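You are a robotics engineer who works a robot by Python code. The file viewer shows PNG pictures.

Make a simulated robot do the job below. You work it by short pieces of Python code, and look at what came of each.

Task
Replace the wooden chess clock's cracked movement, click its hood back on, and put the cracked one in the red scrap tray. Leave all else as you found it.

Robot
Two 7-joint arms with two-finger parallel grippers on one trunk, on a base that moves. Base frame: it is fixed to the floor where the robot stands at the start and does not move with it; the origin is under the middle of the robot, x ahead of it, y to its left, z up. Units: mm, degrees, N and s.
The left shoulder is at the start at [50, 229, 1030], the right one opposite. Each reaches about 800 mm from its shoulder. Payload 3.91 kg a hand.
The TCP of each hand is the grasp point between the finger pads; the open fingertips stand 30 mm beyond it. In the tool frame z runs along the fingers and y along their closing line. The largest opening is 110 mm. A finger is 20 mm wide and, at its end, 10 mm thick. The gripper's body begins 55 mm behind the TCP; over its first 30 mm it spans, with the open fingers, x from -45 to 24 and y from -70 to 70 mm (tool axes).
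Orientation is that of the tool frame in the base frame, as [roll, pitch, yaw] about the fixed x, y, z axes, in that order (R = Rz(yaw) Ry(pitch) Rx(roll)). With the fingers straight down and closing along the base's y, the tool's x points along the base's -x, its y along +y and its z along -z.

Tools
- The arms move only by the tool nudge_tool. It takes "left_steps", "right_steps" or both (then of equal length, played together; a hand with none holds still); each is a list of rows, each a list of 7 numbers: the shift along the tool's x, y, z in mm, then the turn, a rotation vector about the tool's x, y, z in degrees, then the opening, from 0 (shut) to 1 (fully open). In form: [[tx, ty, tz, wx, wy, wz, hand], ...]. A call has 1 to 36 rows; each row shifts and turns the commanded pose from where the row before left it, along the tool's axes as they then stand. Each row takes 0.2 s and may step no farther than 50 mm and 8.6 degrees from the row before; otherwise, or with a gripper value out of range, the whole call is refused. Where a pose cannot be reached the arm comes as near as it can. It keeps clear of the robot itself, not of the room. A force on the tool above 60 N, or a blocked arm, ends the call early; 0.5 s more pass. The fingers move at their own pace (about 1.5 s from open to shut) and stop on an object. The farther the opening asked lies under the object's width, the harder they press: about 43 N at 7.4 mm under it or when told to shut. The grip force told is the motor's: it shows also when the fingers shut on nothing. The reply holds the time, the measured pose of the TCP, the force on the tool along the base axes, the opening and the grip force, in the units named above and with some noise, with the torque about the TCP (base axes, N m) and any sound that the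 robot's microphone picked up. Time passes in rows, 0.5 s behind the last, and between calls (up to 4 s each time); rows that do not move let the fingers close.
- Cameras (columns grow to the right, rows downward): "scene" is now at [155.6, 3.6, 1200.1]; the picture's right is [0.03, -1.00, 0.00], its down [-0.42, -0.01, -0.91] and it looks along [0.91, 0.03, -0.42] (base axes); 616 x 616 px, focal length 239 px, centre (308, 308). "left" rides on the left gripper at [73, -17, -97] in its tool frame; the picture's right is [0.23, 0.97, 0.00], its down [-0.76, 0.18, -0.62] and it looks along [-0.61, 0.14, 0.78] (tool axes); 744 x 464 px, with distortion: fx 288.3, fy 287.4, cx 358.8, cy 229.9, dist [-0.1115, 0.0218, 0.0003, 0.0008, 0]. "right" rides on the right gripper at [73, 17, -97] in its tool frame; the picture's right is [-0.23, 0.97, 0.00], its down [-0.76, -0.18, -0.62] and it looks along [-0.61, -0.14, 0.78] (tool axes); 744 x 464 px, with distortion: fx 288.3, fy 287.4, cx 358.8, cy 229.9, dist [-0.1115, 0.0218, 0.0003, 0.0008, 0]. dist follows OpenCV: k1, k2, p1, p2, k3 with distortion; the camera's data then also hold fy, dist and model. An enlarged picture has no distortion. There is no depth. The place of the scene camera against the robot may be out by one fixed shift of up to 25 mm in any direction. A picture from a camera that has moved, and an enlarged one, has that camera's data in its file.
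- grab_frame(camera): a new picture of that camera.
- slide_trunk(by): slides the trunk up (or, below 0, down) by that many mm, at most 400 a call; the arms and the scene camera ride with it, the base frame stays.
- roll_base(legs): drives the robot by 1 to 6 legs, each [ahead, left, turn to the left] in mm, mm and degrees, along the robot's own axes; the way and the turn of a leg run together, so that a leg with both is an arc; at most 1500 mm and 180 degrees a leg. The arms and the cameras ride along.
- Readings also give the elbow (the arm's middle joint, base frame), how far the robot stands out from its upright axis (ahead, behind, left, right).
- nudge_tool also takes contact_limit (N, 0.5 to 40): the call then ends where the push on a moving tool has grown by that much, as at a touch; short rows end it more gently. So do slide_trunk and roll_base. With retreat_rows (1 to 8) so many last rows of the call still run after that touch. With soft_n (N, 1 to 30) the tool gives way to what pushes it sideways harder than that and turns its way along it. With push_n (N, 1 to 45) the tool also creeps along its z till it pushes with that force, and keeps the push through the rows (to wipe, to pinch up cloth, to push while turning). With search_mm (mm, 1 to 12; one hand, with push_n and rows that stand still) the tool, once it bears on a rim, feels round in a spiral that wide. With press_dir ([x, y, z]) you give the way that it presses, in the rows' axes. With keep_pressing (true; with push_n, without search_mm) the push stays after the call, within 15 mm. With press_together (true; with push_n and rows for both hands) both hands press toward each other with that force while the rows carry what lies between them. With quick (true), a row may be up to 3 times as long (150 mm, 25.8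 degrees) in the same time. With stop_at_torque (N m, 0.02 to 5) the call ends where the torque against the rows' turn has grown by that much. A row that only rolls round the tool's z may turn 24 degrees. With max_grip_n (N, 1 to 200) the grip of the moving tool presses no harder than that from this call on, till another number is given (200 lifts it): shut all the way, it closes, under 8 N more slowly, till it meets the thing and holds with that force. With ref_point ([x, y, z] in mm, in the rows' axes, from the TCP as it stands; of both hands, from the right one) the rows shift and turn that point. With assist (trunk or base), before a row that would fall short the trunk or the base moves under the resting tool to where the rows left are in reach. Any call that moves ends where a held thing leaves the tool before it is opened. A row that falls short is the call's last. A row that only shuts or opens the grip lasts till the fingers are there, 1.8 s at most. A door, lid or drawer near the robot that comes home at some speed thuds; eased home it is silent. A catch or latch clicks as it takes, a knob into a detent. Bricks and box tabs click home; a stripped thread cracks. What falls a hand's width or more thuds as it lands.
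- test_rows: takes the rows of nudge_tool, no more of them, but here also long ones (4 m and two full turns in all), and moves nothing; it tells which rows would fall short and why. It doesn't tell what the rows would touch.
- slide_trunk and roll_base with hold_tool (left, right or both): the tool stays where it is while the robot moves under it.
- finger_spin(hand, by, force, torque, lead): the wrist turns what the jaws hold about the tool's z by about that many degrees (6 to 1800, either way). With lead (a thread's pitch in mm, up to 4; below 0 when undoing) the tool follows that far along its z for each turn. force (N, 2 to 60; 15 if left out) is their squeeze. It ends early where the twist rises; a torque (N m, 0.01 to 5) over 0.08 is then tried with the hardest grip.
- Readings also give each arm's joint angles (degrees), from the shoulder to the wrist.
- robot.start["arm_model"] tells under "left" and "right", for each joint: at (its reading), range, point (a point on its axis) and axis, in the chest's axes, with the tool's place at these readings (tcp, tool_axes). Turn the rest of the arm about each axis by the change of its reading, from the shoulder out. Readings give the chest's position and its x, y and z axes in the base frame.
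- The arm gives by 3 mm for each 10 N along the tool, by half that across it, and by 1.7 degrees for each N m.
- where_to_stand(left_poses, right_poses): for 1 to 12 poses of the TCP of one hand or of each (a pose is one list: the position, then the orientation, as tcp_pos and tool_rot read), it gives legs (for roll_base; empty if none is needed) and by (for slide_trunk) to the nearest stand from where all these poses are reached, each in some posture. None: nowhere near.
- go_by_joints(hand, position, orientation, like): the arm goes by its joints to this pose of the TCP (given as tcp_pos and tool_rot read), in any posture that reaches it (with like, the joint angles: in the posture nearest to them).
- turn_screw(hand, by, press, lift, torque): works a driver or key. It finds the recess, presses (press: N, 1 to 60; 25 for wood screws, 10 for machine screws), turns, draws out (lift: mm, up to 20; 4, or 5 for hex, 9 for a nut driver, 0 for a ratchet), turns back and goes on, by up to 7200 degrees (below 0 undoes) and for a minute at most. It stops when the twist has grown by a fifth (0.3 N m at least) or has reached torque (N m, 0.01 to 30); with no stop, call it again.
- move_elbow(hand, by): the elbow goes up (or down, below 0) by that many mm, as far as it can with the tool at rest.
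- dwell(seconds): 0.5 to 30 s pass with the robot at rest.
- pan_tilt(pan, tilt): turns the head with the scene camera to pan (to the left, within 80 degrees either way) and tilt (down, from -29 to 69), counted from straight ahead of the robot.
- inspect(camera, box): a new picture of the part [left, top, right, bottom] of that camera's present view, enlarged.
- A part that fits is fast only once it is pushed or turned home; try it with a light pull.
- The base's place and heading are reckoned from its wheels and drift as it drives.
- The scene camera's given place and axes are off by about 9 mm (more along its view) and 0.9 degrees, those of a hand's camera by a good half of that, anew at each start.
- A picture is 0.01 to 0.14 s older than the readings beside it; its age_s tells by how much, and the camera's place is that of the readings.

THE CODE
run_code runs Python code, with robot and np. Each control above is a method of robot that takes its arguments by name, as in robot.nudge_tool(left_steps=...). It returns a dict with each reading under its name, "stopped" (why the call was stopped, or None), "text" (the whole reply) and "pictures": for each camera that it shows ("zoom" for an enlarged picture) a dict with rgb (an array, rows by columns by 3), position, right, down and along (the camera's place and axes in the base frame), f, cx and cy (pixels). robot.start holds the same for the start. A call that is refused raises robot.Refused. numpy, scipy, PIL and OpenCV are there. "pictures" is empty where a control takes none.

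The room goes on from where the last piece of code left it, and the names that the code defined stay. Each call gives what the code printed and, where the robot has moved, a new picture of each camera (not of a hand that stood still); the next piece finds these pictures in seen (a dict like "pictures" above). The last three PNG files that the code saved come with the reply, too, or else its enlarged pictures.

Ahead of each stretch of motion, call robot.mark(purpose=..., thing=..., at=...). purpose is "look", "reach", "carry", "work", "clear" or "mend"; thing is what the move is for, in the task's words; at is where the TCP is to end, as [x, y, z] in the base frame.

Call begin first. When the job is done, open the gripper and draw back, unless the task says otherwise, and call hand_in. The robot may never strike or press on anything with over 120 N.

Request:
begin()

```text
The code runs in /workdir/runs/start0.
time_s: 0.0
left_tcp_pos: [394.6, 133.6, 1074.9]
left_tool_rot: [180.0, 0.0, -180.0]
left_contact_force: [0.1, 0.0, -0.1]
left_ft_torque: [-0.02, 0.01, -0.03]
left_grip_width: 109.9
left_finger_force: 0.1
left_joint angles: [110.5, 33.6, -71.9, 98.7, -66.6, 115.2, -106.7]
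left_elbow: [299.9, 382.4, 1131.0]
right_tcp_pos: [363.2, -204.0, 1072.9]
right_tool_rot: [180.0, 0.0, -180.0]
right_contact_force: [0.6, -0.5, 0.4]
right_ft_torque: [0.0, -0.02, 0.02]
right_grip_width: 110.0
right_finger_force: 0.0
right_joint angles: [114.4, 48.2, -74.7, 108.1, -61.7, 115.2, -111.3]
right_elbow: [251.4, -447.6, 1127.7]
trunk travel left (down, up): [-250.0, 253.0]
robot x, y, heading: [0.7, -1.3, -0.2]
stands out: [440.0, 295.0, 452.0, 514.0]
chest position: [0.0, 0.7, 1029.5]
chest axes: [[1.0, 0.0, 0.0], [0.0, 1.0, 0.0], [0.0, 0.0, 1.0]]
head pan, tilt: [1.7, 24.9]
at 0 s; pictures: scene, right, left
```

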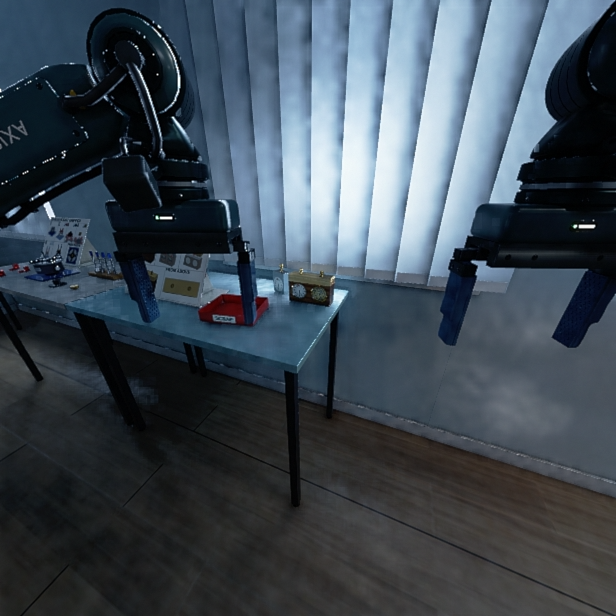

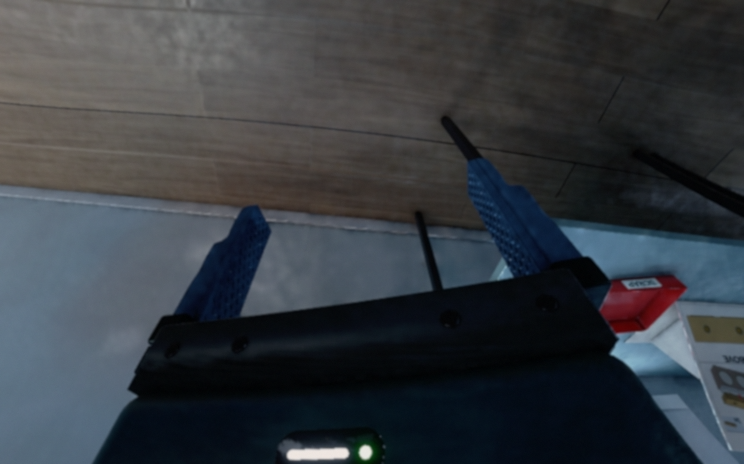

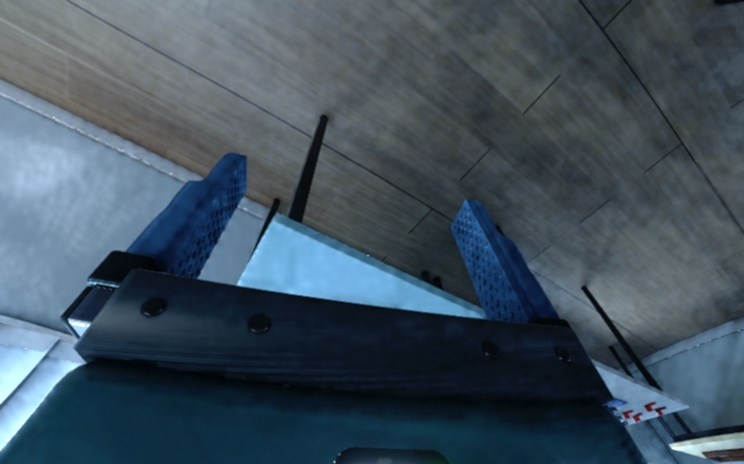

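```python
from PIL import Image
import json
def sv(p,name):
    Image.fromarray(p['rgb']).save(name)
print({k:v for k,v in robot.start.items() if k not in('pictures',)})
r=robot.inspect(camera='scene',box=[250,240,360,350]); z=r['pictures']['zoom']; sv(z,'a.png'); print({k:v for k,v in z.items() if k!='rgb'}, z['rgb'].shape)
r=robot.inspect(camera='scene',box=[140,230,260,350]); sv(r['pictures']['zoom'],'b.png')
r=robot.inspect(camera='scene',box=[0,190,160,350]); sv(r['pictures']['zoom'],'c.png')
```

```text
{'stopped': None, 'text': 'time_s: 0.0\nleft_tcp_pos: [394.6, 133.6, 1074.9]\nleft_tool_rot: [180.0, 0.0, -180.0]\nleft_contact_force: [0.1, 0.0, -0.1]\nleft_ft_torque: [-0.02, 0.01, -0.03]\nleft_grip_width: 109.9\nleft_finger_force: 0.1\nleft_joint angles: [110.5, 33.6, -71.9, 98.7, -66.6, 115.2, -106.7]\nleft_elbow: [299.9, 382.4, 1131.0]\nright_tcp_pos: [363.2, -204.0, 1072.9]\nright_tool_rot: [180.0, 0.0, -180.0]\nright_contact_force: [0.6, -0.5, 0.4]\nright_ft_torque: [0.0, -0.02, 0.02]\nright_grip_width: 110.0\nright_finger_force: 0.0\nright_joint angles: [114.4, 48.2, -74.7, 108.1, -61.7, 115.2, -111.3]\nright_elbow: [251.4, -447.6, 1127.7]\ntrunk travel left (down, up): [-250.0, 253.0]\nrobot x, y, heading: [0.7, -1.3, -0.2]\nstands out: [440.0, 295.0, 452.0, 514.0]\nchest position: [0.0, 0.7, 1029.5]\nchest axes: [[1.0, 0.0, 0.0], [0.0, 1.0, 0.0], [0.0, 0.0, 1.0]]\nhead pan, tilt: [1.7, 24.9]', 'time_s': 0.0, 'left_tcp_pos': [394.6, 133.6, 1074.9], 'left_tool_rot': [180.0, 0.0, -180.0], 'left_contact_force': [0.1, 0.0, -0.1], 'left_ft_torque': [-0.02, 0.01, -0.03], 'left_grip_width': 109.9, 'left_finger_force': 0.1, 'left_joint angles': [110.5, 33.6, -71.9, 98.7, -66.6, 115.2, -106.7], 'left_elbow': [299.9, 382.4, 1131.0], 'right_tcp_pos': [363.2, -204.0,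 1072.9], 'right_tool_rot': [180.0, 0.0, -180.0], 'right_contact_force': [0.6, -0.5, 0.4], 'right_ft_torque': [0.0, -0.02, 0.02], 'right_grip_width': 110.0, 'right_finger_force': 0.0, 'right_joint angles': [114.4, 48.2, -74.7, 108.1, -61.7, 115.2, -111.3], 'right_elbow': [251.4, -447.6, 1127.7], 'trunk travel left (down, up)': [-250.0, 253.0], 'robot x, y, heading': [0.7, -1.3, -0.2], 'stands out': [440.0, 295.0, 452.0, 514.0], 'chest position': [0.0, 0.7, 1029.5], 'chest axes': [[1.0, 0.0, 0.0], [0.0, 1.0, 0.0], [0.0, 0.0, 1.0]], 'head pan, tilt': [1.7, 24.9], 'arm_model': {'left': {'at': [110.47, 33.56, -71.91, 98.65, -66.63, 115.16, -106.75], 'range': [[-66.0, 170.0], [-23.0, 147.0], [-147.0, 147.0], [2.0, 144.0], [-164.0, 164.0], [-115.0, 115.0], [-172.0, 172.0]], 'point': [[50.0, 164.6, 0.0], [50.0, 229.0, 0.0], [122.6, 280.4, 27.1], [299.7, 384.5, 99.8], [341.4, 309.9, 147.9], [394.8, 133.2, 234.6], [394.9, 133.2, 179.6]], 'axis': [[0.0, -1.0, 0.0], [-0.3497, 0.0, 0.9369], [-0.7807, -0.5528, -0.2914], [0.4932, -0.2587, -0.8305], [-0.2619, 0.8663, -0.4254], [0.9571, 0.2896, 0.0006], [-0.0006, 0.0001, 1.0]], 'slides': [False, False, False, False, False, False, False], 'tcp': [395.0, 133.2, 44.6], 'tool_axes': [[-1.0, -0.0015, -0.0006], [-0.0015, 1.0, -0.0001], [0.0006, -0.0001, -1.0]]}, 'right': {'at': [114.37, 48.19, -74.66, 108.15, -61.71, 115.16, -111.32], 'range': [[-66.0, 170.0], [-23.0, 147.0], [-147.0, 147.0], [2.0, 144.0], [-164.0, 164.0], [-115.0, 115.0], [-172.0, 172.0]], 'point': [[50.0, -164.6, 0.0], [50.0, -229.0, 0.0], [106.5, -298.3, 25.6], [249.2, -447.2, 96.0], [295.7, -376.4, 145.4], [362.9, -204.5, 232.2], [362.9, -204.4, 177.2]], 'axis': [[0.0, -1.0, 0.0], [0.4127, 0.0, -0.9109], [0.6072, -0.7454, 0.2751], [-0.5776, -0.1764, 0.797], [0.3293, 0.8431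, 0.4252], [-0.9315, 0.3638, 0.0001], [-0.0001, 0.0001, -1.0]], 'slides': [False, False, False, False, False, False, False], 'tcp': [362.9, -204.4, 42.2], 'tool_axes': [[-1.0, 0.0002, 0.0001], [0.0002, 1.0, 0.0001], [-0.0001, 0.0001, -1.0]]}}}
{'position': array([ 155.6,    3.6, 1200.1]), 'right': array([ 0.0288, -0.9996,  0.    ]), 'down': array([-0.4215, -0.0122, -0.9068]), 'along': array([ 0.9064,  0.0262, -0.4216]), 'f': 1337.3, 'cx': 324.8, 'cy': 380.8, 'age_s': 0.024} (616, 616, 3)
at 0 s; pictures: a.png, b.png, c.png
```

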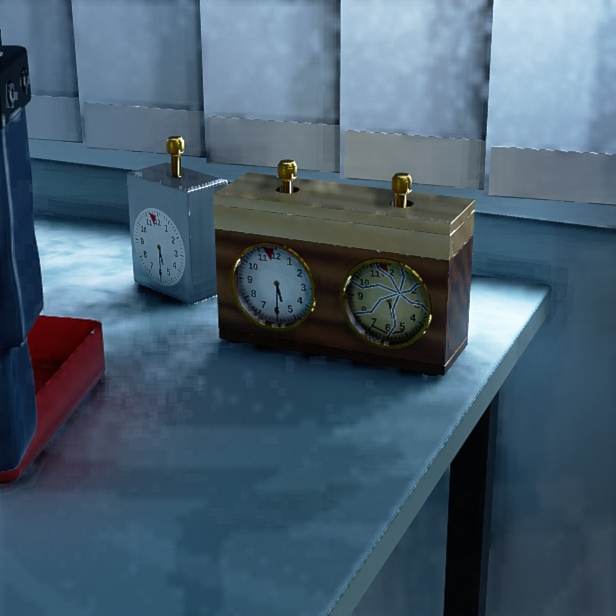

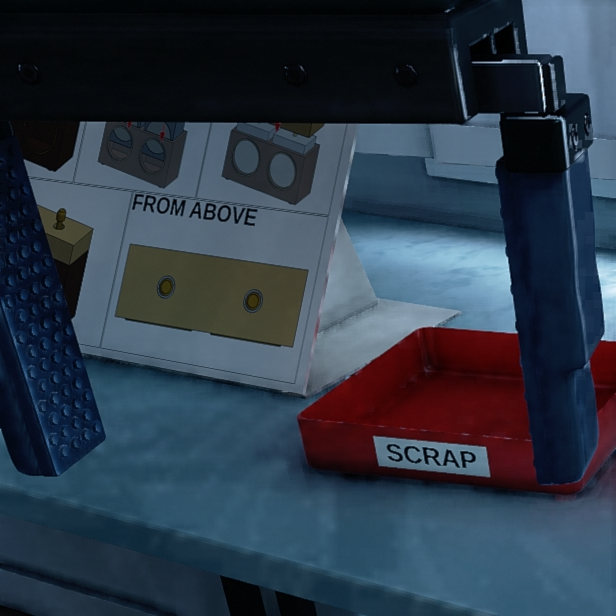

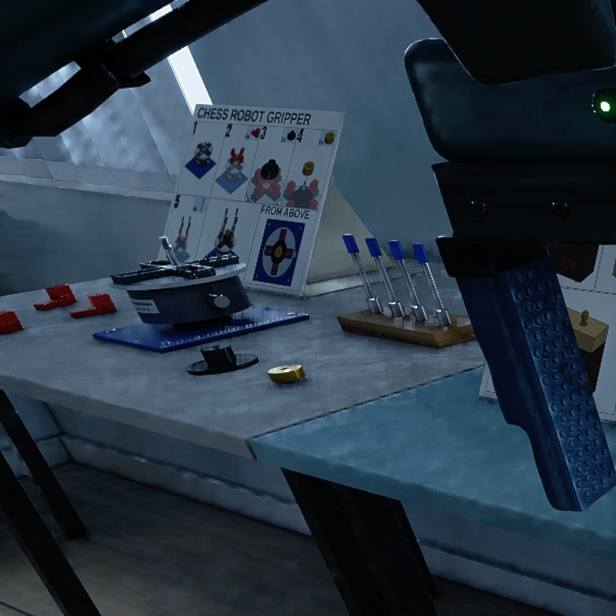

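```python
def ray(p,u,v):
    d=np.array(p['along'])+np.array(p['right'])*(u-p['cx'])/p['f']+np.array(p['down'])*(v-p['cy'])/p['f']
    return np.array(p['position'],float),d/np.linalg.norm(d)
def atz(p,u,v,z):
    o,d=ray(p,u,v); return o+d*(z-o[2])/d[2]
S0=robot.start['pictures']['scene']
print({k:v for k,v in S0.items() if k!='rgb'})
for n,uv in dict(leg1=(296,505),leg2=(330,418),leg3=(140,430),leg4=(205,376)).items(): print(n,atz(S0,*uv,0))
for z in (700,720,740,760,780):
    print(z,[atz(S0,*uv,z).round() for uv in [(298,366),(349,290),(66,304)]])
r=robot.inspect(camera='scene',box=[240,330,360,520]); z=r['pictures']['zoom']; sv(z,'a.png'); Z1=z
r=robot.inspect(camera='scene',box=[265,255,345,315]); z=r['pictures']['zoom']; sv(z,'b.png'); Z2=z
r=robot.inspect(camera='right',box=[580,230,744,464]); z=r['pictures']['zoom']; sv(z,'c.png')
```

```text
{'position': array([ 155.6,    3.6, 1200.1]), 'right': array([ 0.0288, -0.9996,  0.    ]), 'down': array([-0.4215, -0.0122, -0.9068]), 'along': array([ 0.9064,  0.0262, -0.4216]), 'f': 238.8, 'cx': 308.0, 'cy': 308.0, 'age_s': 0.024}
leg1 [727.32883121  71.69313623   0.        ]
leg2 [1177.80916406  -98.65054376    0.        ]
leg3 [1065.36495834  984.4371475     0.        ]
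leg4 [1521.87898348  804.84039658    0.        ]
700 [array([781.,  54., 700.]), array([1491., -201.,  700.]), array([1244., 1283.,  700.])]
720 [array([756.,  52., 720.]), array([1437., -193.,  720.]), array([1200., 1231.,  720.])]
740 [array([731.,  50., 740.]), array([1384., -185.,  740.]), array([1157., 1180.,  740.])]
760 [array([706.,  48., 760.]), array([1331., -176.,  760.]), array([1113., 1129.,  760.])]
780 [array([681.,  46., 780.]), array([1277., -168.,  780.]), array([1070., 1078.,  780.])]
at 0 s; pictures: a.png, b.png, c.png
```

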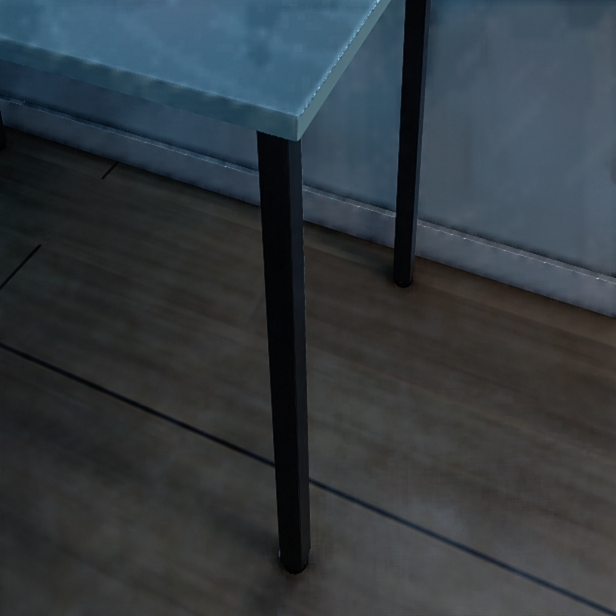

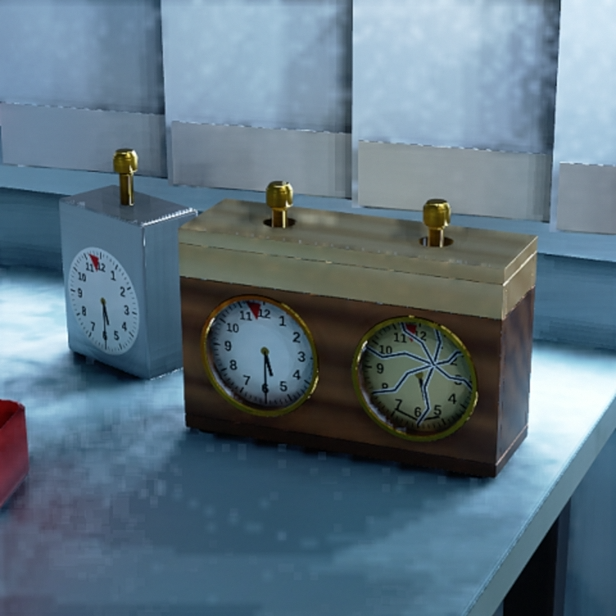

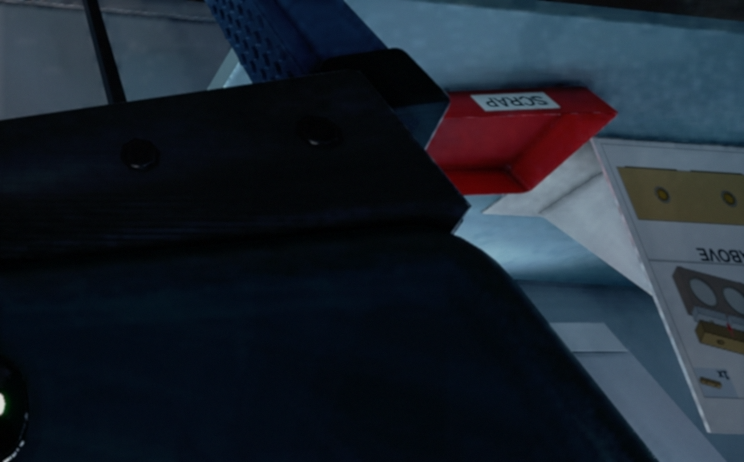

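```python
import cv2
def ray(p,u,v):
    if 'dist' in p and p.get('dist') is not None:
        K=np.array([[p['f'],0,p['cx']],[0,p.get('fy',p['f']),p['cy']],[0,0,1.]])
        x,y=cv2.undistortPointsIter(np.array([[[u,v]]],float),K,np.array(p['dist'],float),None,None,(3,50,1e-9))[0,0]
    else:
        x,y=(u-p['cx'])/p['f'],(v-p['cy'])/p.get('fy',p['f'])
    d=np.array(p['along'])+np.array(p['right'])*x+np.array(p['down'])*y
    return np.array(p['position'],float),d/np.linalg.norm(d)
def tri(*obs):
    A=np.zeros((3,3));b=np.zeros(3);rs=[]
    for p,u,v in obs:
        o,d=ray(p,u,v);M=np.eye(3)-np.outer(d,d);A+=M;b+=M@o;rs.append((o,M))
    x=np.linalg.solve(A,b)
    return x.round(1),[round(float(np.linalg.norm(M@(x-o))),1) for o,M in rs]
def proj(p,X):
    X=np.atleast_2d(np.array(X,float))-np.array(p['position'])
    x=X@np.array(p['right'])/(X@np.array(p['along'])); y=X@np.array(p['down'])/(X@np.array(p['along']))
    if p.get('dist') is not None:
        k1,k2,p1,p2,k3=p['dist'];r2=x*x+y*y;k=1+k1*r2+k2*r2**2+k3*r2**3
        x,y=x*k+2*p1*x*y+p2*(r2+2*x*x),y*k+p1*(r2+2*y*y)+2*p2*x*y
    return np.stack([p['f']*x+p['cx'],p.get('fy',p['f'])*y+p['cy']],1)
L0=robot.start['pictures']['left'];R0=robot.start['pictures']['right']
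print({k:v for k,v in L0.items() if k!='rgb'})
print(tri((Z1,297,115),(L0,277,212)))
print(tri((Z1,294,573),(L0,324,116),(R0,444,117)))
for z in (740,760):
  print(z)
  for n,uv in dict(fl=(186,427),fr=(497,477),br=(528,436),sp_fl=(70,349),sp_fr=(147,378)).items(): print(n,atz(Z2,*uv,z).round())
  for n,uv in dict(tray_fl=(200,321),tray_fr=(251,326),tray_br=(269,307),card_r=(199,307),card_l=(157,300)).items(): print(n,atz(S0,*uv,z).round())
```

```text
{'position': array([ 321.7,  115.1, 1172. ]), 'right': array([-2.292e-01,  9.734e-01, -5.000e-04]), 'down': array([0.7606, 0.1794, 0.624 ]), 'along': array([ 0.6074,  0.1426, -0.7815]), 'f': 288.3, 'cx': 358.8, 'cy': 229.9, 'fy': 287.4, 'dist': array([-0.1115,  0.0218,  0.0003,  0.0008,  0.    ]), 'model': 'radial', 'age_s': 0.046}
(array([567. ,  49.4, 862.7]), [11.9, 11.9])
(array([684. ,  61.5,  60.1]), [10.8, 8.9, 7.4])
740
fl [1230.  127.  740.]
fr [1159.  -67.  740.]
br [1222.  -90.  740.]
sp_fl [1367.  223.  740.]
sp_fr [1313.  162.  740.]
tray_fl [1006.  470.  740.]
tray_fr [970. 251. 740.]
tray_br [1151.  212.  740.]
card_r [1141.  535.  740.]
card_l [1217.  778.  740.]
760
fl [1183.  122.  760.]
fr [1116.  -64.  760.]
br [1175.  -86.  760.]
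sp_fl [1315.  213.  760.]
sp_fr [1263.  155.  760.]
tray_fl [969. 450. 760.]
tray_fr [935. 241. 760.]
tray_br [1107.  203.  760.]
card_r [1098.  512.  760.]
card_l [1171.  745.  760.]
at 0 s; pictures: none, as the robot has not moved
```

```python
r=robot.inspect(camera='scene',box=[316,230,616,530]); Z3=r['pictures']['zoom']; sv(Z3,'a.png')
r=robot.inspect(camera='scene',box=[320,240,440,360]); Z4=r['pictures']['zoom']; sv(Z4,'b.png')
im=np.clip((S0['rgb']/255.)**0.6*255,0,255).astype(np.uint8); Image.fromarray(im).resize((1232,1232),Image.LANCZOS).save('c.png')
```

```text
at 0 s; pictures: a.png, b.png, c.png
```

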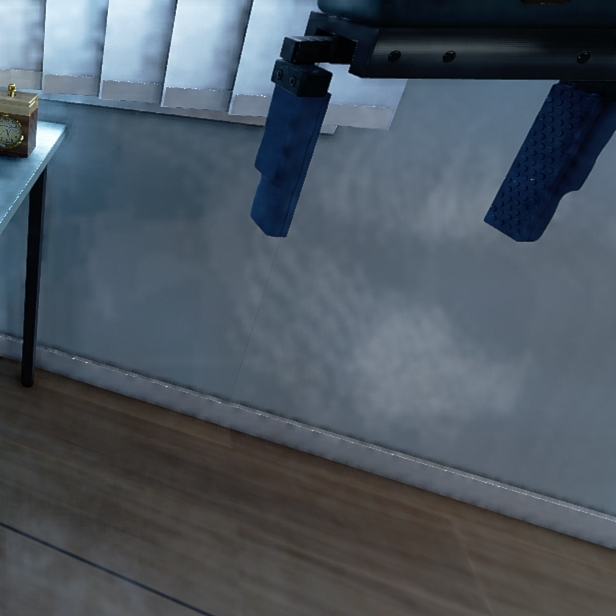

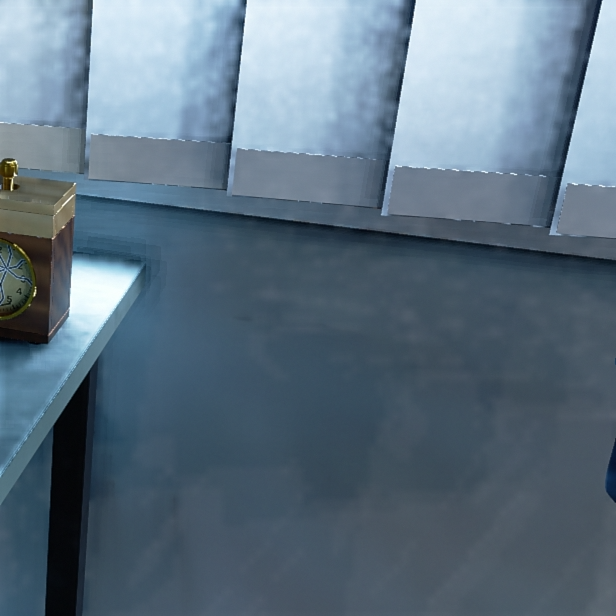

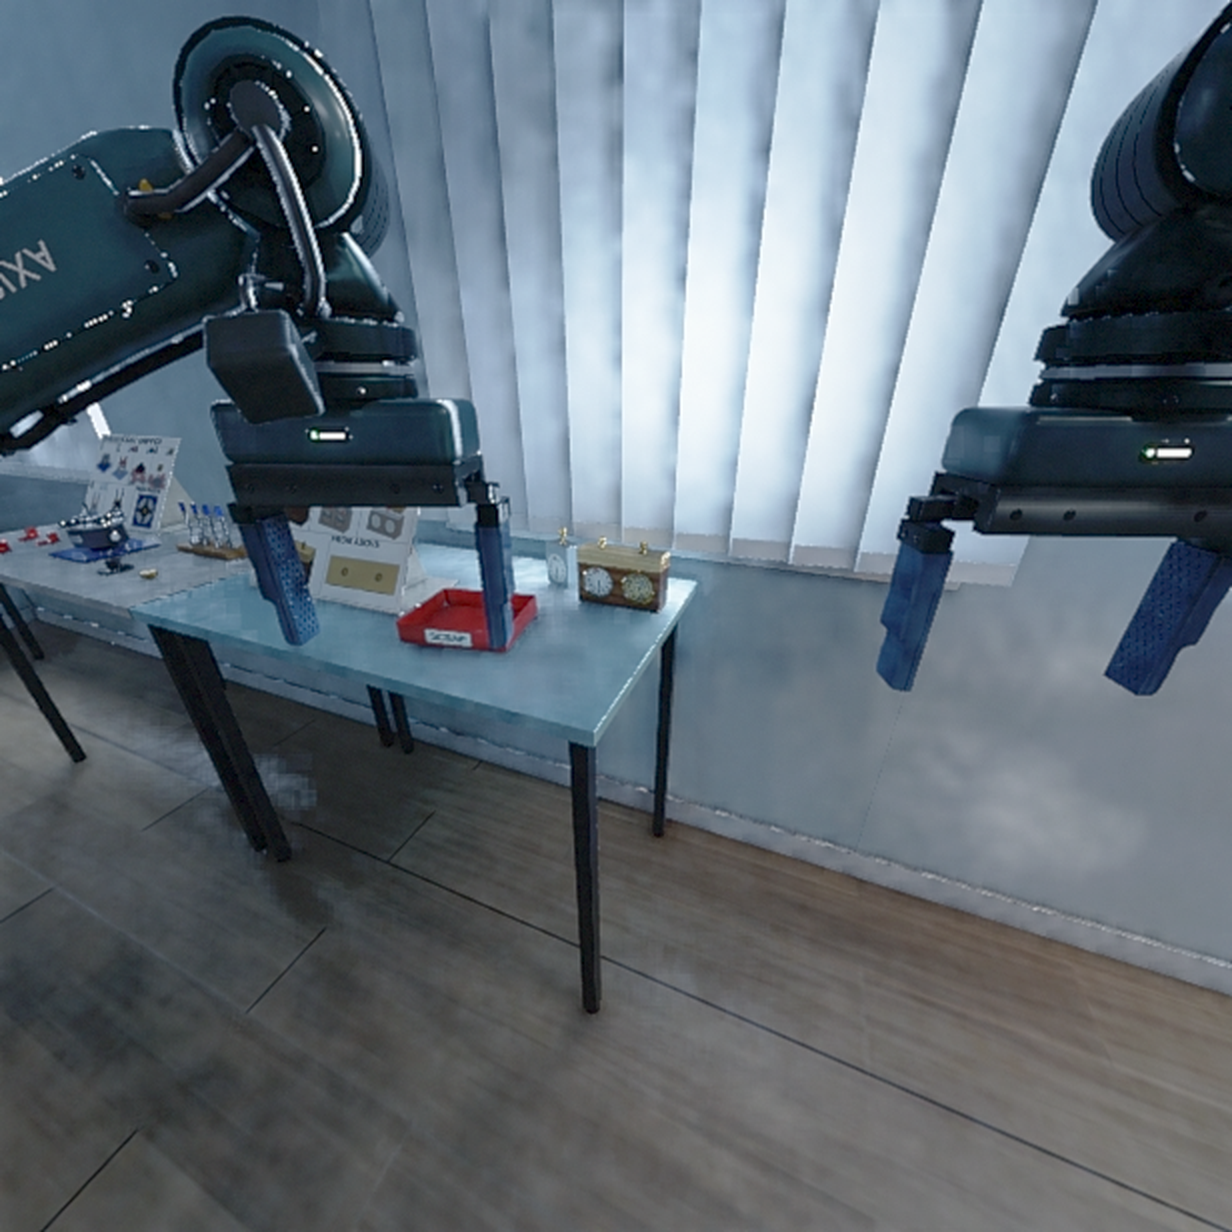

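```python
ZT=802
C=atz(Z1,297,115,ZT); Cf=atz(Z4,146,260,ZT); Cl=atz(S0,66,304,ZT)
print(C,Cf,Cl)
print(np.degrees(np.arctan2(*(Cf-C)[1::-1])),np.degrees(np.arctan2(*(Cl-C)[1::-1])),np.linalg.norm(Cf-C),np.linalg.norm(Cl-C))
th=np.radians(-20.2); U=np.array([np.cos(th),np.sin(th),0]); V=np.array([-np.sin(th),np.cos(th),0])
def T(P): return np.array([(P-C)@U,(P-C)@V,P[2]]).round()
for n,uv in dict(w1=(40,376),w2=(233,430),w3=(615,550),leg2=(27,385)).items(): print(n,T(atz(Z3,*uv,0)))
for n,uv in dict(leg1=(296,505),leg3=(141,430),leg4=(203,376)).items(): print(n,T(atz(S0,*uv,0)))
for n,uv in dict(fl=(186,427),fr=(497,477),br=(528,436),sp_fl=(70,349),sp_fr=(147,378)).items(): print(n,T(atz(Z2,*uv,ZT)))
for n,uv in dict(tray_fl=(201,322),tray_fr=(253,326),tray_br=(269,307),card_r=(199,307),card_l=(157,300)).items(): print(n,T(atz(S0,*uv,ZT)))
print('robot',T(np.zeros(3)))
# heights on the clock
def hgt(p,uv,xy):
    o,d=ray(p,*uv); t=((xy[:2]-o[:2])@d[:2])/(d[:2]@d[:2]); return (o+t*d)
fr=atz(Z2,497,477,ZT)
for uv in [(502,318),(505,284),(505,270)]: print(hgt(Z2,uv,fr)[2]-ZT)
sp=atz(Z2,147,378,ZT); print('spare',hgt(Z2,(143,224),sp)[2]-ZT)
```

```text
[655.61377893  47.71976464 802.        ] [1209.83083656 -155.56094636  802.        ] [1021.7917855  1021.74458288  802.        ]
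-20.142480847881856 69.39659075978763 590.3216025445703 1040.5818944500036
w1 [587.  22.   0.]
w2 [ 609. -502.    0.]
w3 [  607. -1246.     0.]
leg2 [542.  49.   0.]
leg1 [59. 47.  0.]
leg3 [  63. 1015.    0.]
leg4 [ 546. 1023.    0.]
fl [381. 207. 802.]
fr [382.  29. 802.]
br [439.  29. 802.]
sp_fl [464. 326. 802.]
sp_fr [439. 261. 802.]
tray_fl [ 93. 410. 802.]
tray_fr [136. 224. 802.]
tray_br [292. 253. 802.]
card_r [188. 512. 802.]
card_l [176. 732. 802.]
robot [-599. -271.    0.]
87.19419634690598
105.00688459772482
112.2365920102742
spare 93.47742571335243
at 0 s; pictures: none, as the robot has not moved
```

```python
from scipy.spatial.transform import Rotation as Rot, Slerp
def Rm(rpy): return Rot.from_euler('xyz',rpy,degrees=True).as_matrix()
def rpy(R): return Rot.from_matrix(R).as_euler('xyz',degrees=True)
state=dict(robot.start)
def upd(r,show=True):
    state.update({k:v for k,v in r.items() if k!='pictures'})
    if show: print(r['text'])
    return r
def pose(h): return np.array(state[h+'_tcp_pos'],float),Rm(state[h+'_tool_rot'])
AM=robot.start['arm_model']
def fk(h,q):
    m=AM[h];R=np.eye(3);t=np.zeros(3);pts=[]
    for i in range(7):
        p=np.array(m['point'][i]);a=np.array(m['axis'][i]);a=a/np.linalg.norm(a)
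        pts.append(R@p+t)
        Ri=Rot.from_rotvec(a*np.radians(q[i]-m['at'][i])).as_matrix()
        t=R@(p-Ri@p)+t;R=R@Ri
    return R@np.array(m['tcp'])+t,R@np.array(m['tool_axes']).T,np.array(pts)
from scipy.optimize import least_squares
def ik(h,P,R,q0,w=0.02):
    rg=np.array(AM[h]['range'],float)
    q0=np.clip(q0,rg[:,0]+.5,rg[:,1]-.5)
    def f(q):
        p,r,_=fk(h,q)
        return np.r_[p-P,200*Rot.from_matrix(r@R.T).as_rotvec(),w*(q-q0)]
    s=least_squares(f,q0,bounds=(rg[:,0],rg[:,1]))
    return s.x,np.linalg.norm(s.fun[:6])
def tabR(zt,xt):
    z=np.array(zt,float);z/=np.linalg.norm(z);x=np.array(xt,float);x-=z*(x@z);x/=np.linalg.norm(x)
    return np.stack([x,np.cross(z,x),z],1)
def chk(cU,cV,hd,zs):
    Rb=Rot.from_euler('z',hd,degrees=True).as_matrix();c=np.array([cU,cV,zs])
    out=[]
    for n,h,P,R in [('hood','left',[410,118,925],tabR([0,0,-1],[0,-1,0])),('mov_hi','left',[410,73,1030],tabR([0,0,-1],[0,-1,0])),('spare','left',[470,285,905],tabR([0,0,-1],[-.3,-1,0])),('spare_hi','left',[470,285,1030],tabR([0,0,-1],[-.3,-1,0])),('tray','left',[190,330,910],tabR([0,0,-1],[0,-1,0])),('park','left',[230,110,840],tabR([0,0,-1],[0,-1,0])),('case','right',[410,20,840],tabR([0,1,-.17],[0,0,1])),('pre','right',[410,-100,860],tabR([0,1,-.17],[0,0,1]))]:
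        q0=np.array([70,40,-60,80,-50,70,-80.])
        q,e=ik(h,Rb.T@(np.array(P)-c),Rb.T@R,q0);pts=fk(h,q)[2]
        print(n,round(e,1),q.round(),'elbow',(Rb@pts[3]+c).round(),'wrist(robot)',pts[5].round())
for a in [(90,-330,15,1180),(60,-330,5,1180)]:
    print(a);chk(*a)
robot.mark(purpose='reach',thing="chess clock's hood",at=[395,134,1225])
r=upd(robot.slide_trunk(by=150))
```

```text
(90, -330, 15, 1180)
hood 0.0 [ 68.  69. -75. 106. -99.  87. -69.] elbow [ 124.  208. 1136.] wrist(robot) [425. 350. -65.]
mov_hi 0.0 [ 80.  66. -70. 112. -90. 101. -59.] elbow [ 147.  207. 1161.] wrist(robot) [413. 306.  40.]
spare 0.0 [  76.   57.  -84.   58.  -94.   82. -121.] elbow [ 187.  192. 1139.] wrist(robot) [526. 496. -85.]
spare_hi 0.0 [  90.   59.  -81.   60.  -95.   98. -120.] elbow [ 185.  196. 1182.] wrist(robot) [526. 496.  40.]
tray 0.0 [  54.  105.  -79.   93.  -82.   66. -117.] elbow [ -46.  186. 1219.] wrist(robot) [267. 612. -80.]
park 0.0 [  47.   96.  -85.  130. -113.   60.  -65.] elbow [  -8.  202. 1189.] wrist(robot) [ 249.  389. -150.]
case 0.0 [ 37.  -2. -79.  68. -60.   5. -85.] elbow [ 372. -459.  935.] wrist(robot) [ 351.   74. -308.]
pre 0.0 [  19.   16.  -60.   96. -103.   20.  -53.] elbow [ 321. -574.  897.] wrist(robot) [ 320.  -42. -288.]
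(60, -330, 5, 1180)
hood 0.0 [ 62.  81. -72. 108. -97.  83. -68.] elbow [ 126.  210. 1154.] wrist(robot) [388. 416. -65.]
mov_hi 0.0 [ 74.  78. -65. 114. -89. 100. -59.] elbow [ 147.  208. 1165.] wrist(robot) [384. 371.  40.]
spare 0.0 [  71.   69.  -78.   61.  -93.   81. -120.] elbow [ 187.  195. 1142.] wrist(robot) [462. 577. -85.]
spare_hi 0.0 [  85.   71.  -74.   63.  -97.   99. -120.] elbow [ 186.  198. 1175.] wrist(robot) [462. 577.  40.]
tray 0.0 [  55.  115.  -88.   94.  -76.   60. -120.] elbow [ -28.  182. 1246.] wrist(robot) [187. 646. -80.]
park 0.0 [  48.  105.  -91.  130. -112.   52.  -62.] elbow [  17.  202. 1221.] wrist(robot) [ 208.  423. -150.]
case 0.0 [ 35. -16. -71.  51. -60.  21. -95.] elbow [ 295. -435.  945.] wrist(robot) [ 363.  132. -308.]
pre 0.0 [ 39.  10. -80.  83. -63.  14. -79.] elbow [ 329. -572.  942.] wrist(robot) [ 352.   12. -288.]
time_s: 2.4
left_tcp_pos: [395.3, 133.7, 1224.1]
left_tool_rot: [180.0, 0.0, -180.0]
left_contact_force: [0.2, 0.1, -0.4]
left_ft_torque: [-0.01, -0.01, 0.01]
left_grip_width: 109.9
left_finger_force: 0.0
left_joint angles: [110.6, 33.6, -72.2, 98.6, -66.6, 115.0, -106.9]
left_elbow: [298.3, 384.2, 1279.1]
right_tcp_pos: [363.5, -204.5, 1220.3]
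right_tool_rot: [180.0, -0.1, 179.9]
right_contact_force: [0.5, -0.3, 0.4]
right_ft_torque: [0.0, 0.0, -0.04]
right_grip_width: 110.0
right_finger_force: 0.0
right_joint angles: [114.5, 48.2, -74.9, 108.1, -61.7, 115.0, -111.4]
right_elbow: [248.4, -449.0, 1276.0]
trunk travel left (down, up): [-400.0, 103.0]
robot x, y, heading: [0.7, -1.3, -0.2]
stands out: [440.0, 295.0, 453.0, 514.0]
chest position: [1.3, -0.6, 1179.2]
chest axes: [[1.0, 0.0, -0.0002], [0.0, 1.0, 0.0], [0.0002, 0.0, 1.0]]
head pan, tilt: [1.7, 24.9]
at 2 s; pictures: scene, right, left
```

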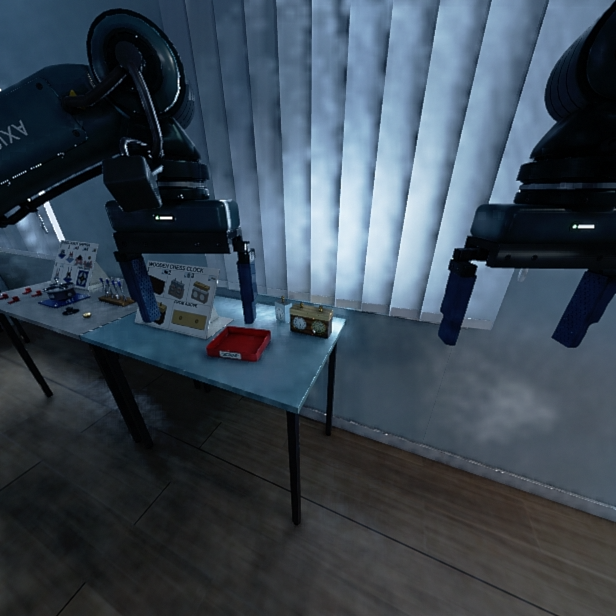

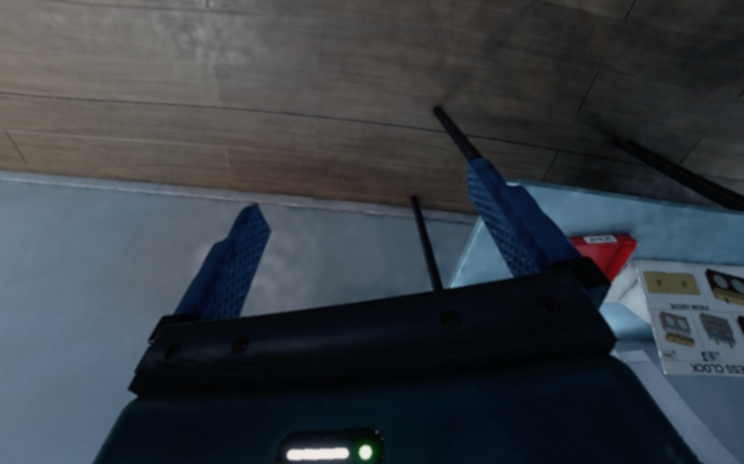

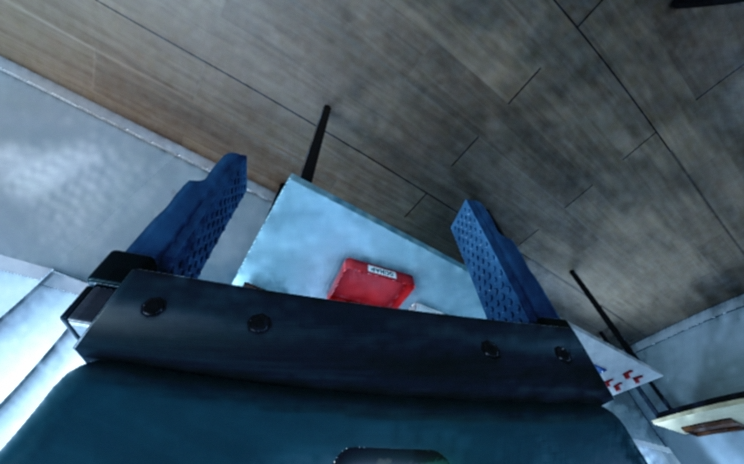

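```python
S1=seen['scene'];L1=seen['left'];R1=seen['right']
def zoom(cam,box,name=None,g=1.0):
    z=robot.inspect(camera=cam,box=[int(b) for b in box])['pictures']['zoom']
    if name:
        Image.fromarray(np.clip((z['rgb']/255.)**g*255,0,255).astype(np.uint8)).save(name)
    return z
Z5=zoom('scene',[130,252,222,344],'a.png',0.8)
Z6=zoom('scene',[268,282,352,366],'b.png',0.8)
Z7=zoom('right',[630,255,744,385]); Image.fromarray(Z7['rgb'][::-1,::-1]).save('c.png')
```

```text
at 2 s; pictures: a.png, b.png, c.png
```

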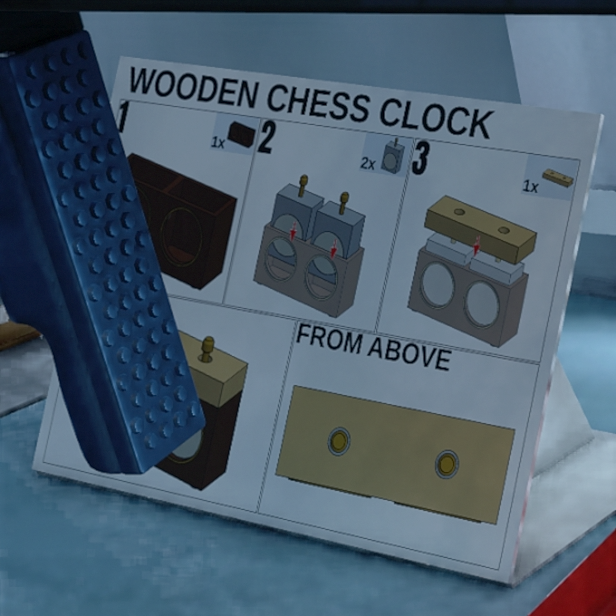

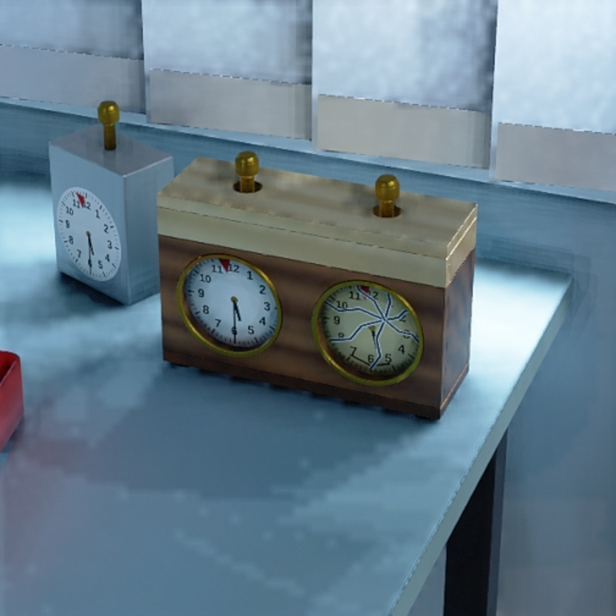

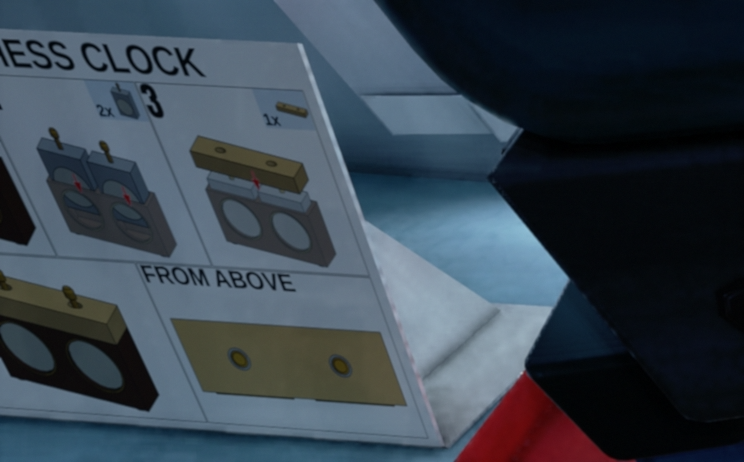

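```python
def TT(x): 
    P,e=x; return T(P),e
pts=dict(knobL=((279,194),(247,164)),knobR=((437,212),(386,187)),knobS=((125,161),(108,112)),fr=((497,477),(439,418)),hood_fr=((505,270),(447,243)),hood_br=((537,236),(477,204)),hood_fl=((179,229),(158,194)),
 sp_tfr=((143,224),(124,177)),sp_tfl=((60,198),(50,142)),sp_bfr=((147,378),(129,306)),blind1=((352,203),(313,149)),blind2=((558,232),(494,181)),blind0=((167,183),(147,125)))
for n,(a,b) in pts.items(): print(n,TT(tri((Z2,*a),(Z6,*b))))
print(TT(tri((Z4,146,260),(Z6,572,274))))
print(TT(tri((L0,277,212),(L1,291,175))))
Z8=zoom('scene',[195,310,305,420],'a.png',0.8); print(Z8['position'])
Z9=zoom('scene',[400,260,520,380],'b.png',0.8)
```

```text
knobL (array([396., 156., 935.]), [0.1, 0.1])
knobR (array([397.,  71., 935.]), [0.5, 0.5])
knobS (array([459., 279., 925.]), [0.0, 0.0])
fr (array([376.,  27., 805.]), [0.7, 0.7])
hood_fr (array([384.,  30., 914.]), [0.3, 0.3])
hood_br (array([428.,  26., 919.]), [0.0, 0.0])
hood_fl (array([374., 203., 918.]), [0.2, 0.2])
sp_tfr (array([415., 246., 904.]), [0.2, 0.2])
sp_tfl (array([451., 318., 901.]), [0.2, 0.2])
sp_bfr (array([420., 250., 811.]), [0.4, 0.4])
blind1 (array([502., 156., 902.]), [0.3, 0.3])
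blind2 (array([511.,  38., 896.]), [0.9, 0.9])
blind0 (array([493., 270., 904.]), [0.5, 0.5])
(array([571.,  -3., 809.]), [0.6, 0.6])
(array([ 10., -10., 726.]), [0.0, 0.0])
[ 155.8    3.6 1349.4]
at 2 s; pictures: a.png, b.png
```

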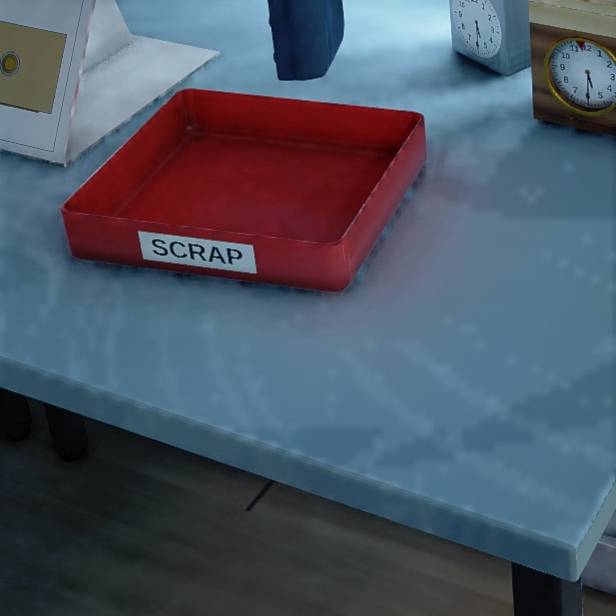

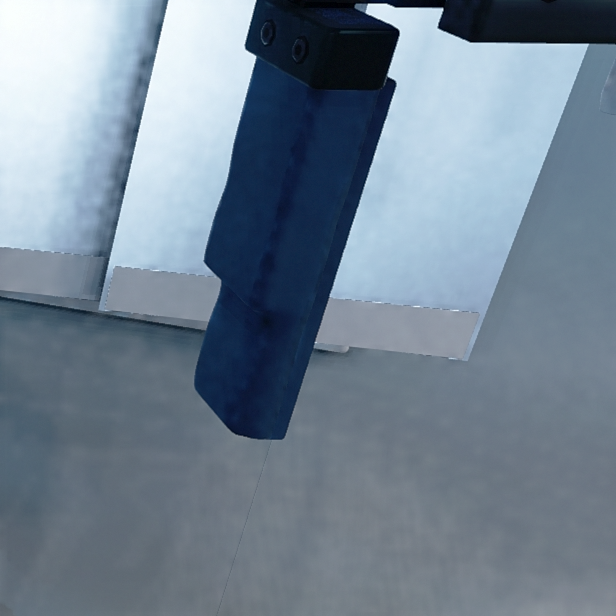

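```python
def rows_from(P0,R0,Ps,Rs,gs):
    rows=[];p,R=P0,R0
    for P,Rn,g in zip(Ps,Rs,gs):
        d=R.T@(P-p);w=np.degrees(Rot.from_matrix(R.T@Rn).as_rotvec())
        rows.append([round(float(x),3) for x in (*d,*w)]+[round(float(np.clip(g,0,1)),4)]);p,R=P,Rn
    return rows
def ease(n,a=0.3):
    t=(np.arange(200*n)+.5)/(200*n); v=np.minimum(1,np.minimum(t,1-t)/a); v=np.sin(v*np.pi/2)**2*0.85+0.15*v+1e-3
    s=np.cumsum(v);s/=s[-1];return s[199::200]
def path(start,wps,n=None,vmax=40,wmax=7.5,blend=25,a=0.3):
    """start=(P,R,g); wps=list of (P,R,g). Corners are rounded by about blend mm."""
    W=[start]+list(wps)
    L=[max(np.linalg.norm(W[i+1][0]-W[i][0]),np.degrees(Rot.from_matrix(W[i][1].T@W[i+1][1]).magnitude())*vmax/wmax,1e-3) for i in range(len(W)-1)]
    S=np.r_[0,np.cumsum(L)]
    if n is None: n=max(2,int(np.ceil(S[-1]/vmax/(1-a)))+1)
    sl=Slerp(S,Rot.from_matrix([w[1] for w in W]));PP=np.array([w[0] for w in W],float);G=np.array([w[2] for w in W],float)
    Ps=[];Rs=[];gs=[]
    for s in ease(n,a)*S[-1]:
        b=min(blend,s,S[-1]-s); ss=np.clip(s+np.linspace(-b,b,21),0,S[-1])
        Ps.append(np.array([np.interp(ss,S,PP[:,k]).mean() for k in range(3)]));Rs.append(sl(ss).mean().as_matrix());gs.append(np.interp(s,S,G))
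    return rows_from(start[0],start[1],Ps,Rs,gs)
grip={'left':1.0,'right':1.0}
def cur(h): return (*pose(h),grip[h])
def go(left=None,right=None,show=True,**kw):
    a={}
    if left is not None: a['left_steps']=left
    if right is not None: a['right_steps']=right
    r=robot.nudge_tool(**a,**kw)
    for h,x in (('left',left),('right',right)):
        if x is not None: grip[h]=x[-1][6]
    return upd(r,show)
Rt=np.stack([U,V,[0,0,1]],1)   # table axes in base frame
cen=np.array([55,-335,0.])
def rob(P): return Rt@(np.array(P,float)-cen)
PL=rob([330,80,1060]);RL=Rt@tabR([0,0,-1],[0,-1,0])
PR=rob([345,-140,900]);RR=Rt@tabR([0,1,-.15],[0,0,1])
print(PL,rpy(RL),PR,rpy(RR))
rl=path(cur('left'),[(PL,RL,0.8)],n=26);rr=path(cur('right'),[(PR,RR,0.8)],n=26)
print(np.abs(np.array(rr)).max(0),np.linalg.norm(np.array(rr)[:,3:6],axis=1).max())
print(robot.test_rows(left_steps=rl,right_steps=rr)['text'])
```

```text
[ 401.38433384  294.51759972 1060.        ] [-180.     0.  -110.2] [339.4961254   82.86966173 900.        ] [-180.          -81.46923439   69.8       ]
[ 9.701  11.384  23.552   4.195   2.926   4.863   0.9998] 7.057497431809664
every row is in reach
at 2 s; pictures: scene
```

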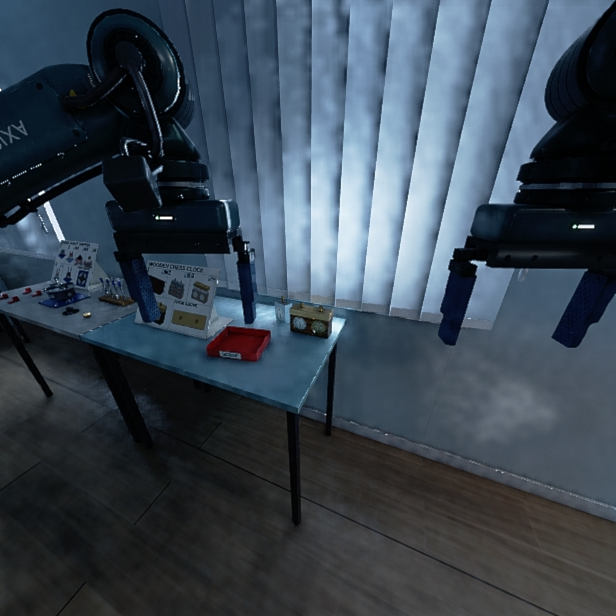

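```python
robot.mark(purpose='reach',thing="chess clock's hood and case",at=[round(float(x)) for x in PL])
r=go(left=rl,right=rr)
r=upd(robot.pan_tilt(pan=36,tilt=46),show=False)
```

```text
time_s: 8.4
left_tcp_pos: [401.0, 294.2, 1060.1]
left_tool_rot: [179.9, 0.0, -109.9]
left_contact_force: [0.1, 0.5, 0.2]
left_ft_torque: [-0.03, -0.01, -0.04]
left_grip_width: 88.4
left_finger_force: 0.0
left_joint angles: [110.1, 65.9, -100.7, 114.5, -79.4, 93.7, -61.7]
left_elbow: [187.1, 502.3, 1228.5]
right_tcp_pos: [339.0, 82.6, 901.3]
right_tool_rot: [179.7, -81.2, 70.1]
right_contact_force: [0.4, -0.8, -0.5]
right_ft_torque: [0.03, 0.0, 0.0]
right_grip_width: 88.1
right_finger_force: 0.0
right_joint angles: [64.7, 29.5, -115.9, 114.6, -60.5, -30.3, -60.6]
right_elbow: [297.2, -368.6, 1055.3]
left joints allow a turn about the tool's z of: [110.0, -230.0]
right joints allow a turn about the tool's z of: [360.0, -130.0]
trunk travel left (down, up): [-400.0, 103.0]
robot x, y, heading: [0.7, -1.3, -0.2]
stands out: [462.0, 295.0, 569.0, 433.0]
chest position: [-0.0, 0.3, 1181.6]
chest axes: [[1.0, 0.0, 0.0], [0.0, 1.0, 0.0], [0.0, 0.0, 1.0]]
head pan, tilt: [1.7, 24.9]
at 10 s; pictures: scene, right, left
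```

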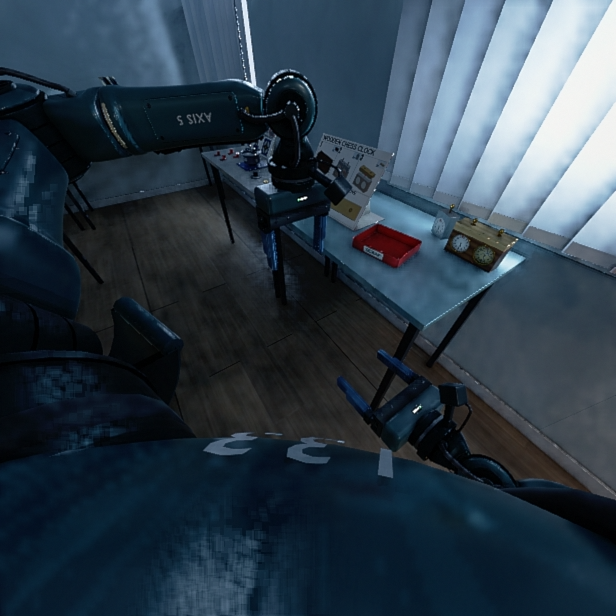

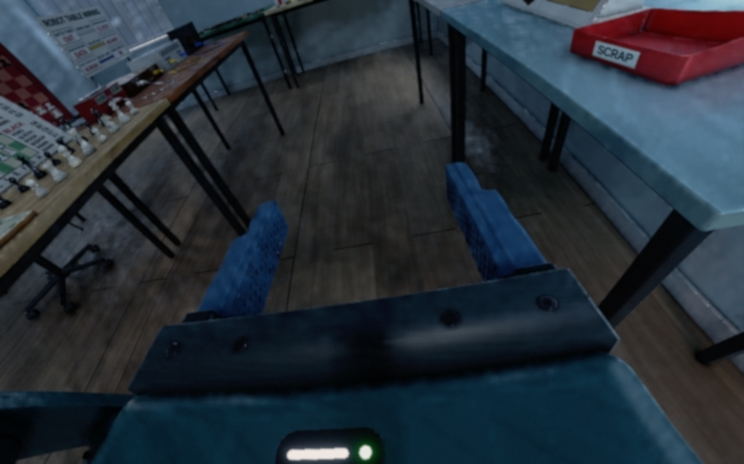

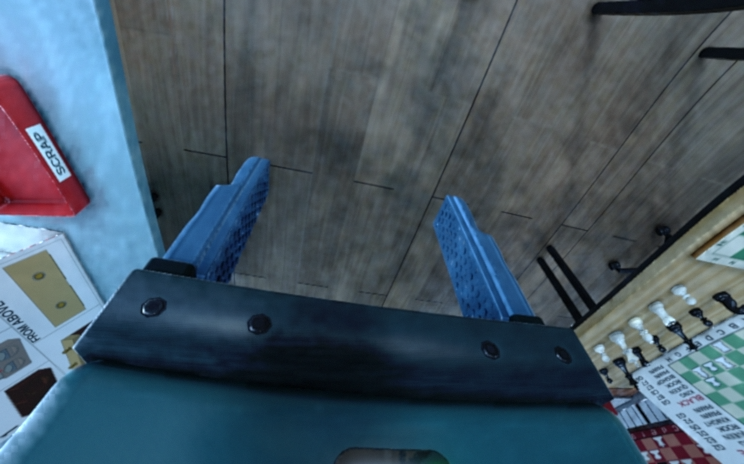

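```python
S2=seen['scene'];L2=seen['left'];R2=seen['right']
print({k:v for k,v in S2.items() if k!='rgb'})
for z in (0,100,200): print(z,[atz(S2,*uv,z).round() for uv in [(123,297),(183,340),(175,395)]])
print(TT(tri((Z8,577,546),(R2,717,214),(S2,422,324))))
print('tray corner',TT(tri((Z8,343,243),(L2,85,199),(R2,686,55))))
print(T(atz(S2,428,366,0)),T(atz(R2,703,358,0)))
Za=zoom('scene',[420,190,530,300],'a.png',0.8)
Zb=zoom('scene',[80,270,230,420],'b.png',0.5)
```

```text
{'position': array([ 115.6,   62.7, 1308.6]), 'right': array([ 0.5878, -0.809 ,  0.    ]), 'down': array([-0.5819, -0.4228, -0.6947]), 'along': array([ 0.562 ,  0.4083, -0.7193]), 'f': 238.8, 'cx': 308.0, 'cy': 308.0, 'age_s': 0.033}
0 [array([ 370., 2070.,    0.]), array([ 400., 1311.,    0.]), array([ 146., 1011.,    0.])]
100 [array([ 350., 1917.,  100.]), array([ 378., 1216.,  100.]), array([144., 939., 100.])]
200 [array([ 331., 1764.,  200.]), array([ 356., 1120.,  200.]), array([141., 866., 200.])]
(array([ 99.,  48., 684.]), [2.9, 3.5, 4.0])
tray corner (array([154., 314., 786.]), [62.3, 110.2, 48.3])
[530.  52.   0.] [514.  29.   0.]
at 10 s; pictures: a.png, b.png
```

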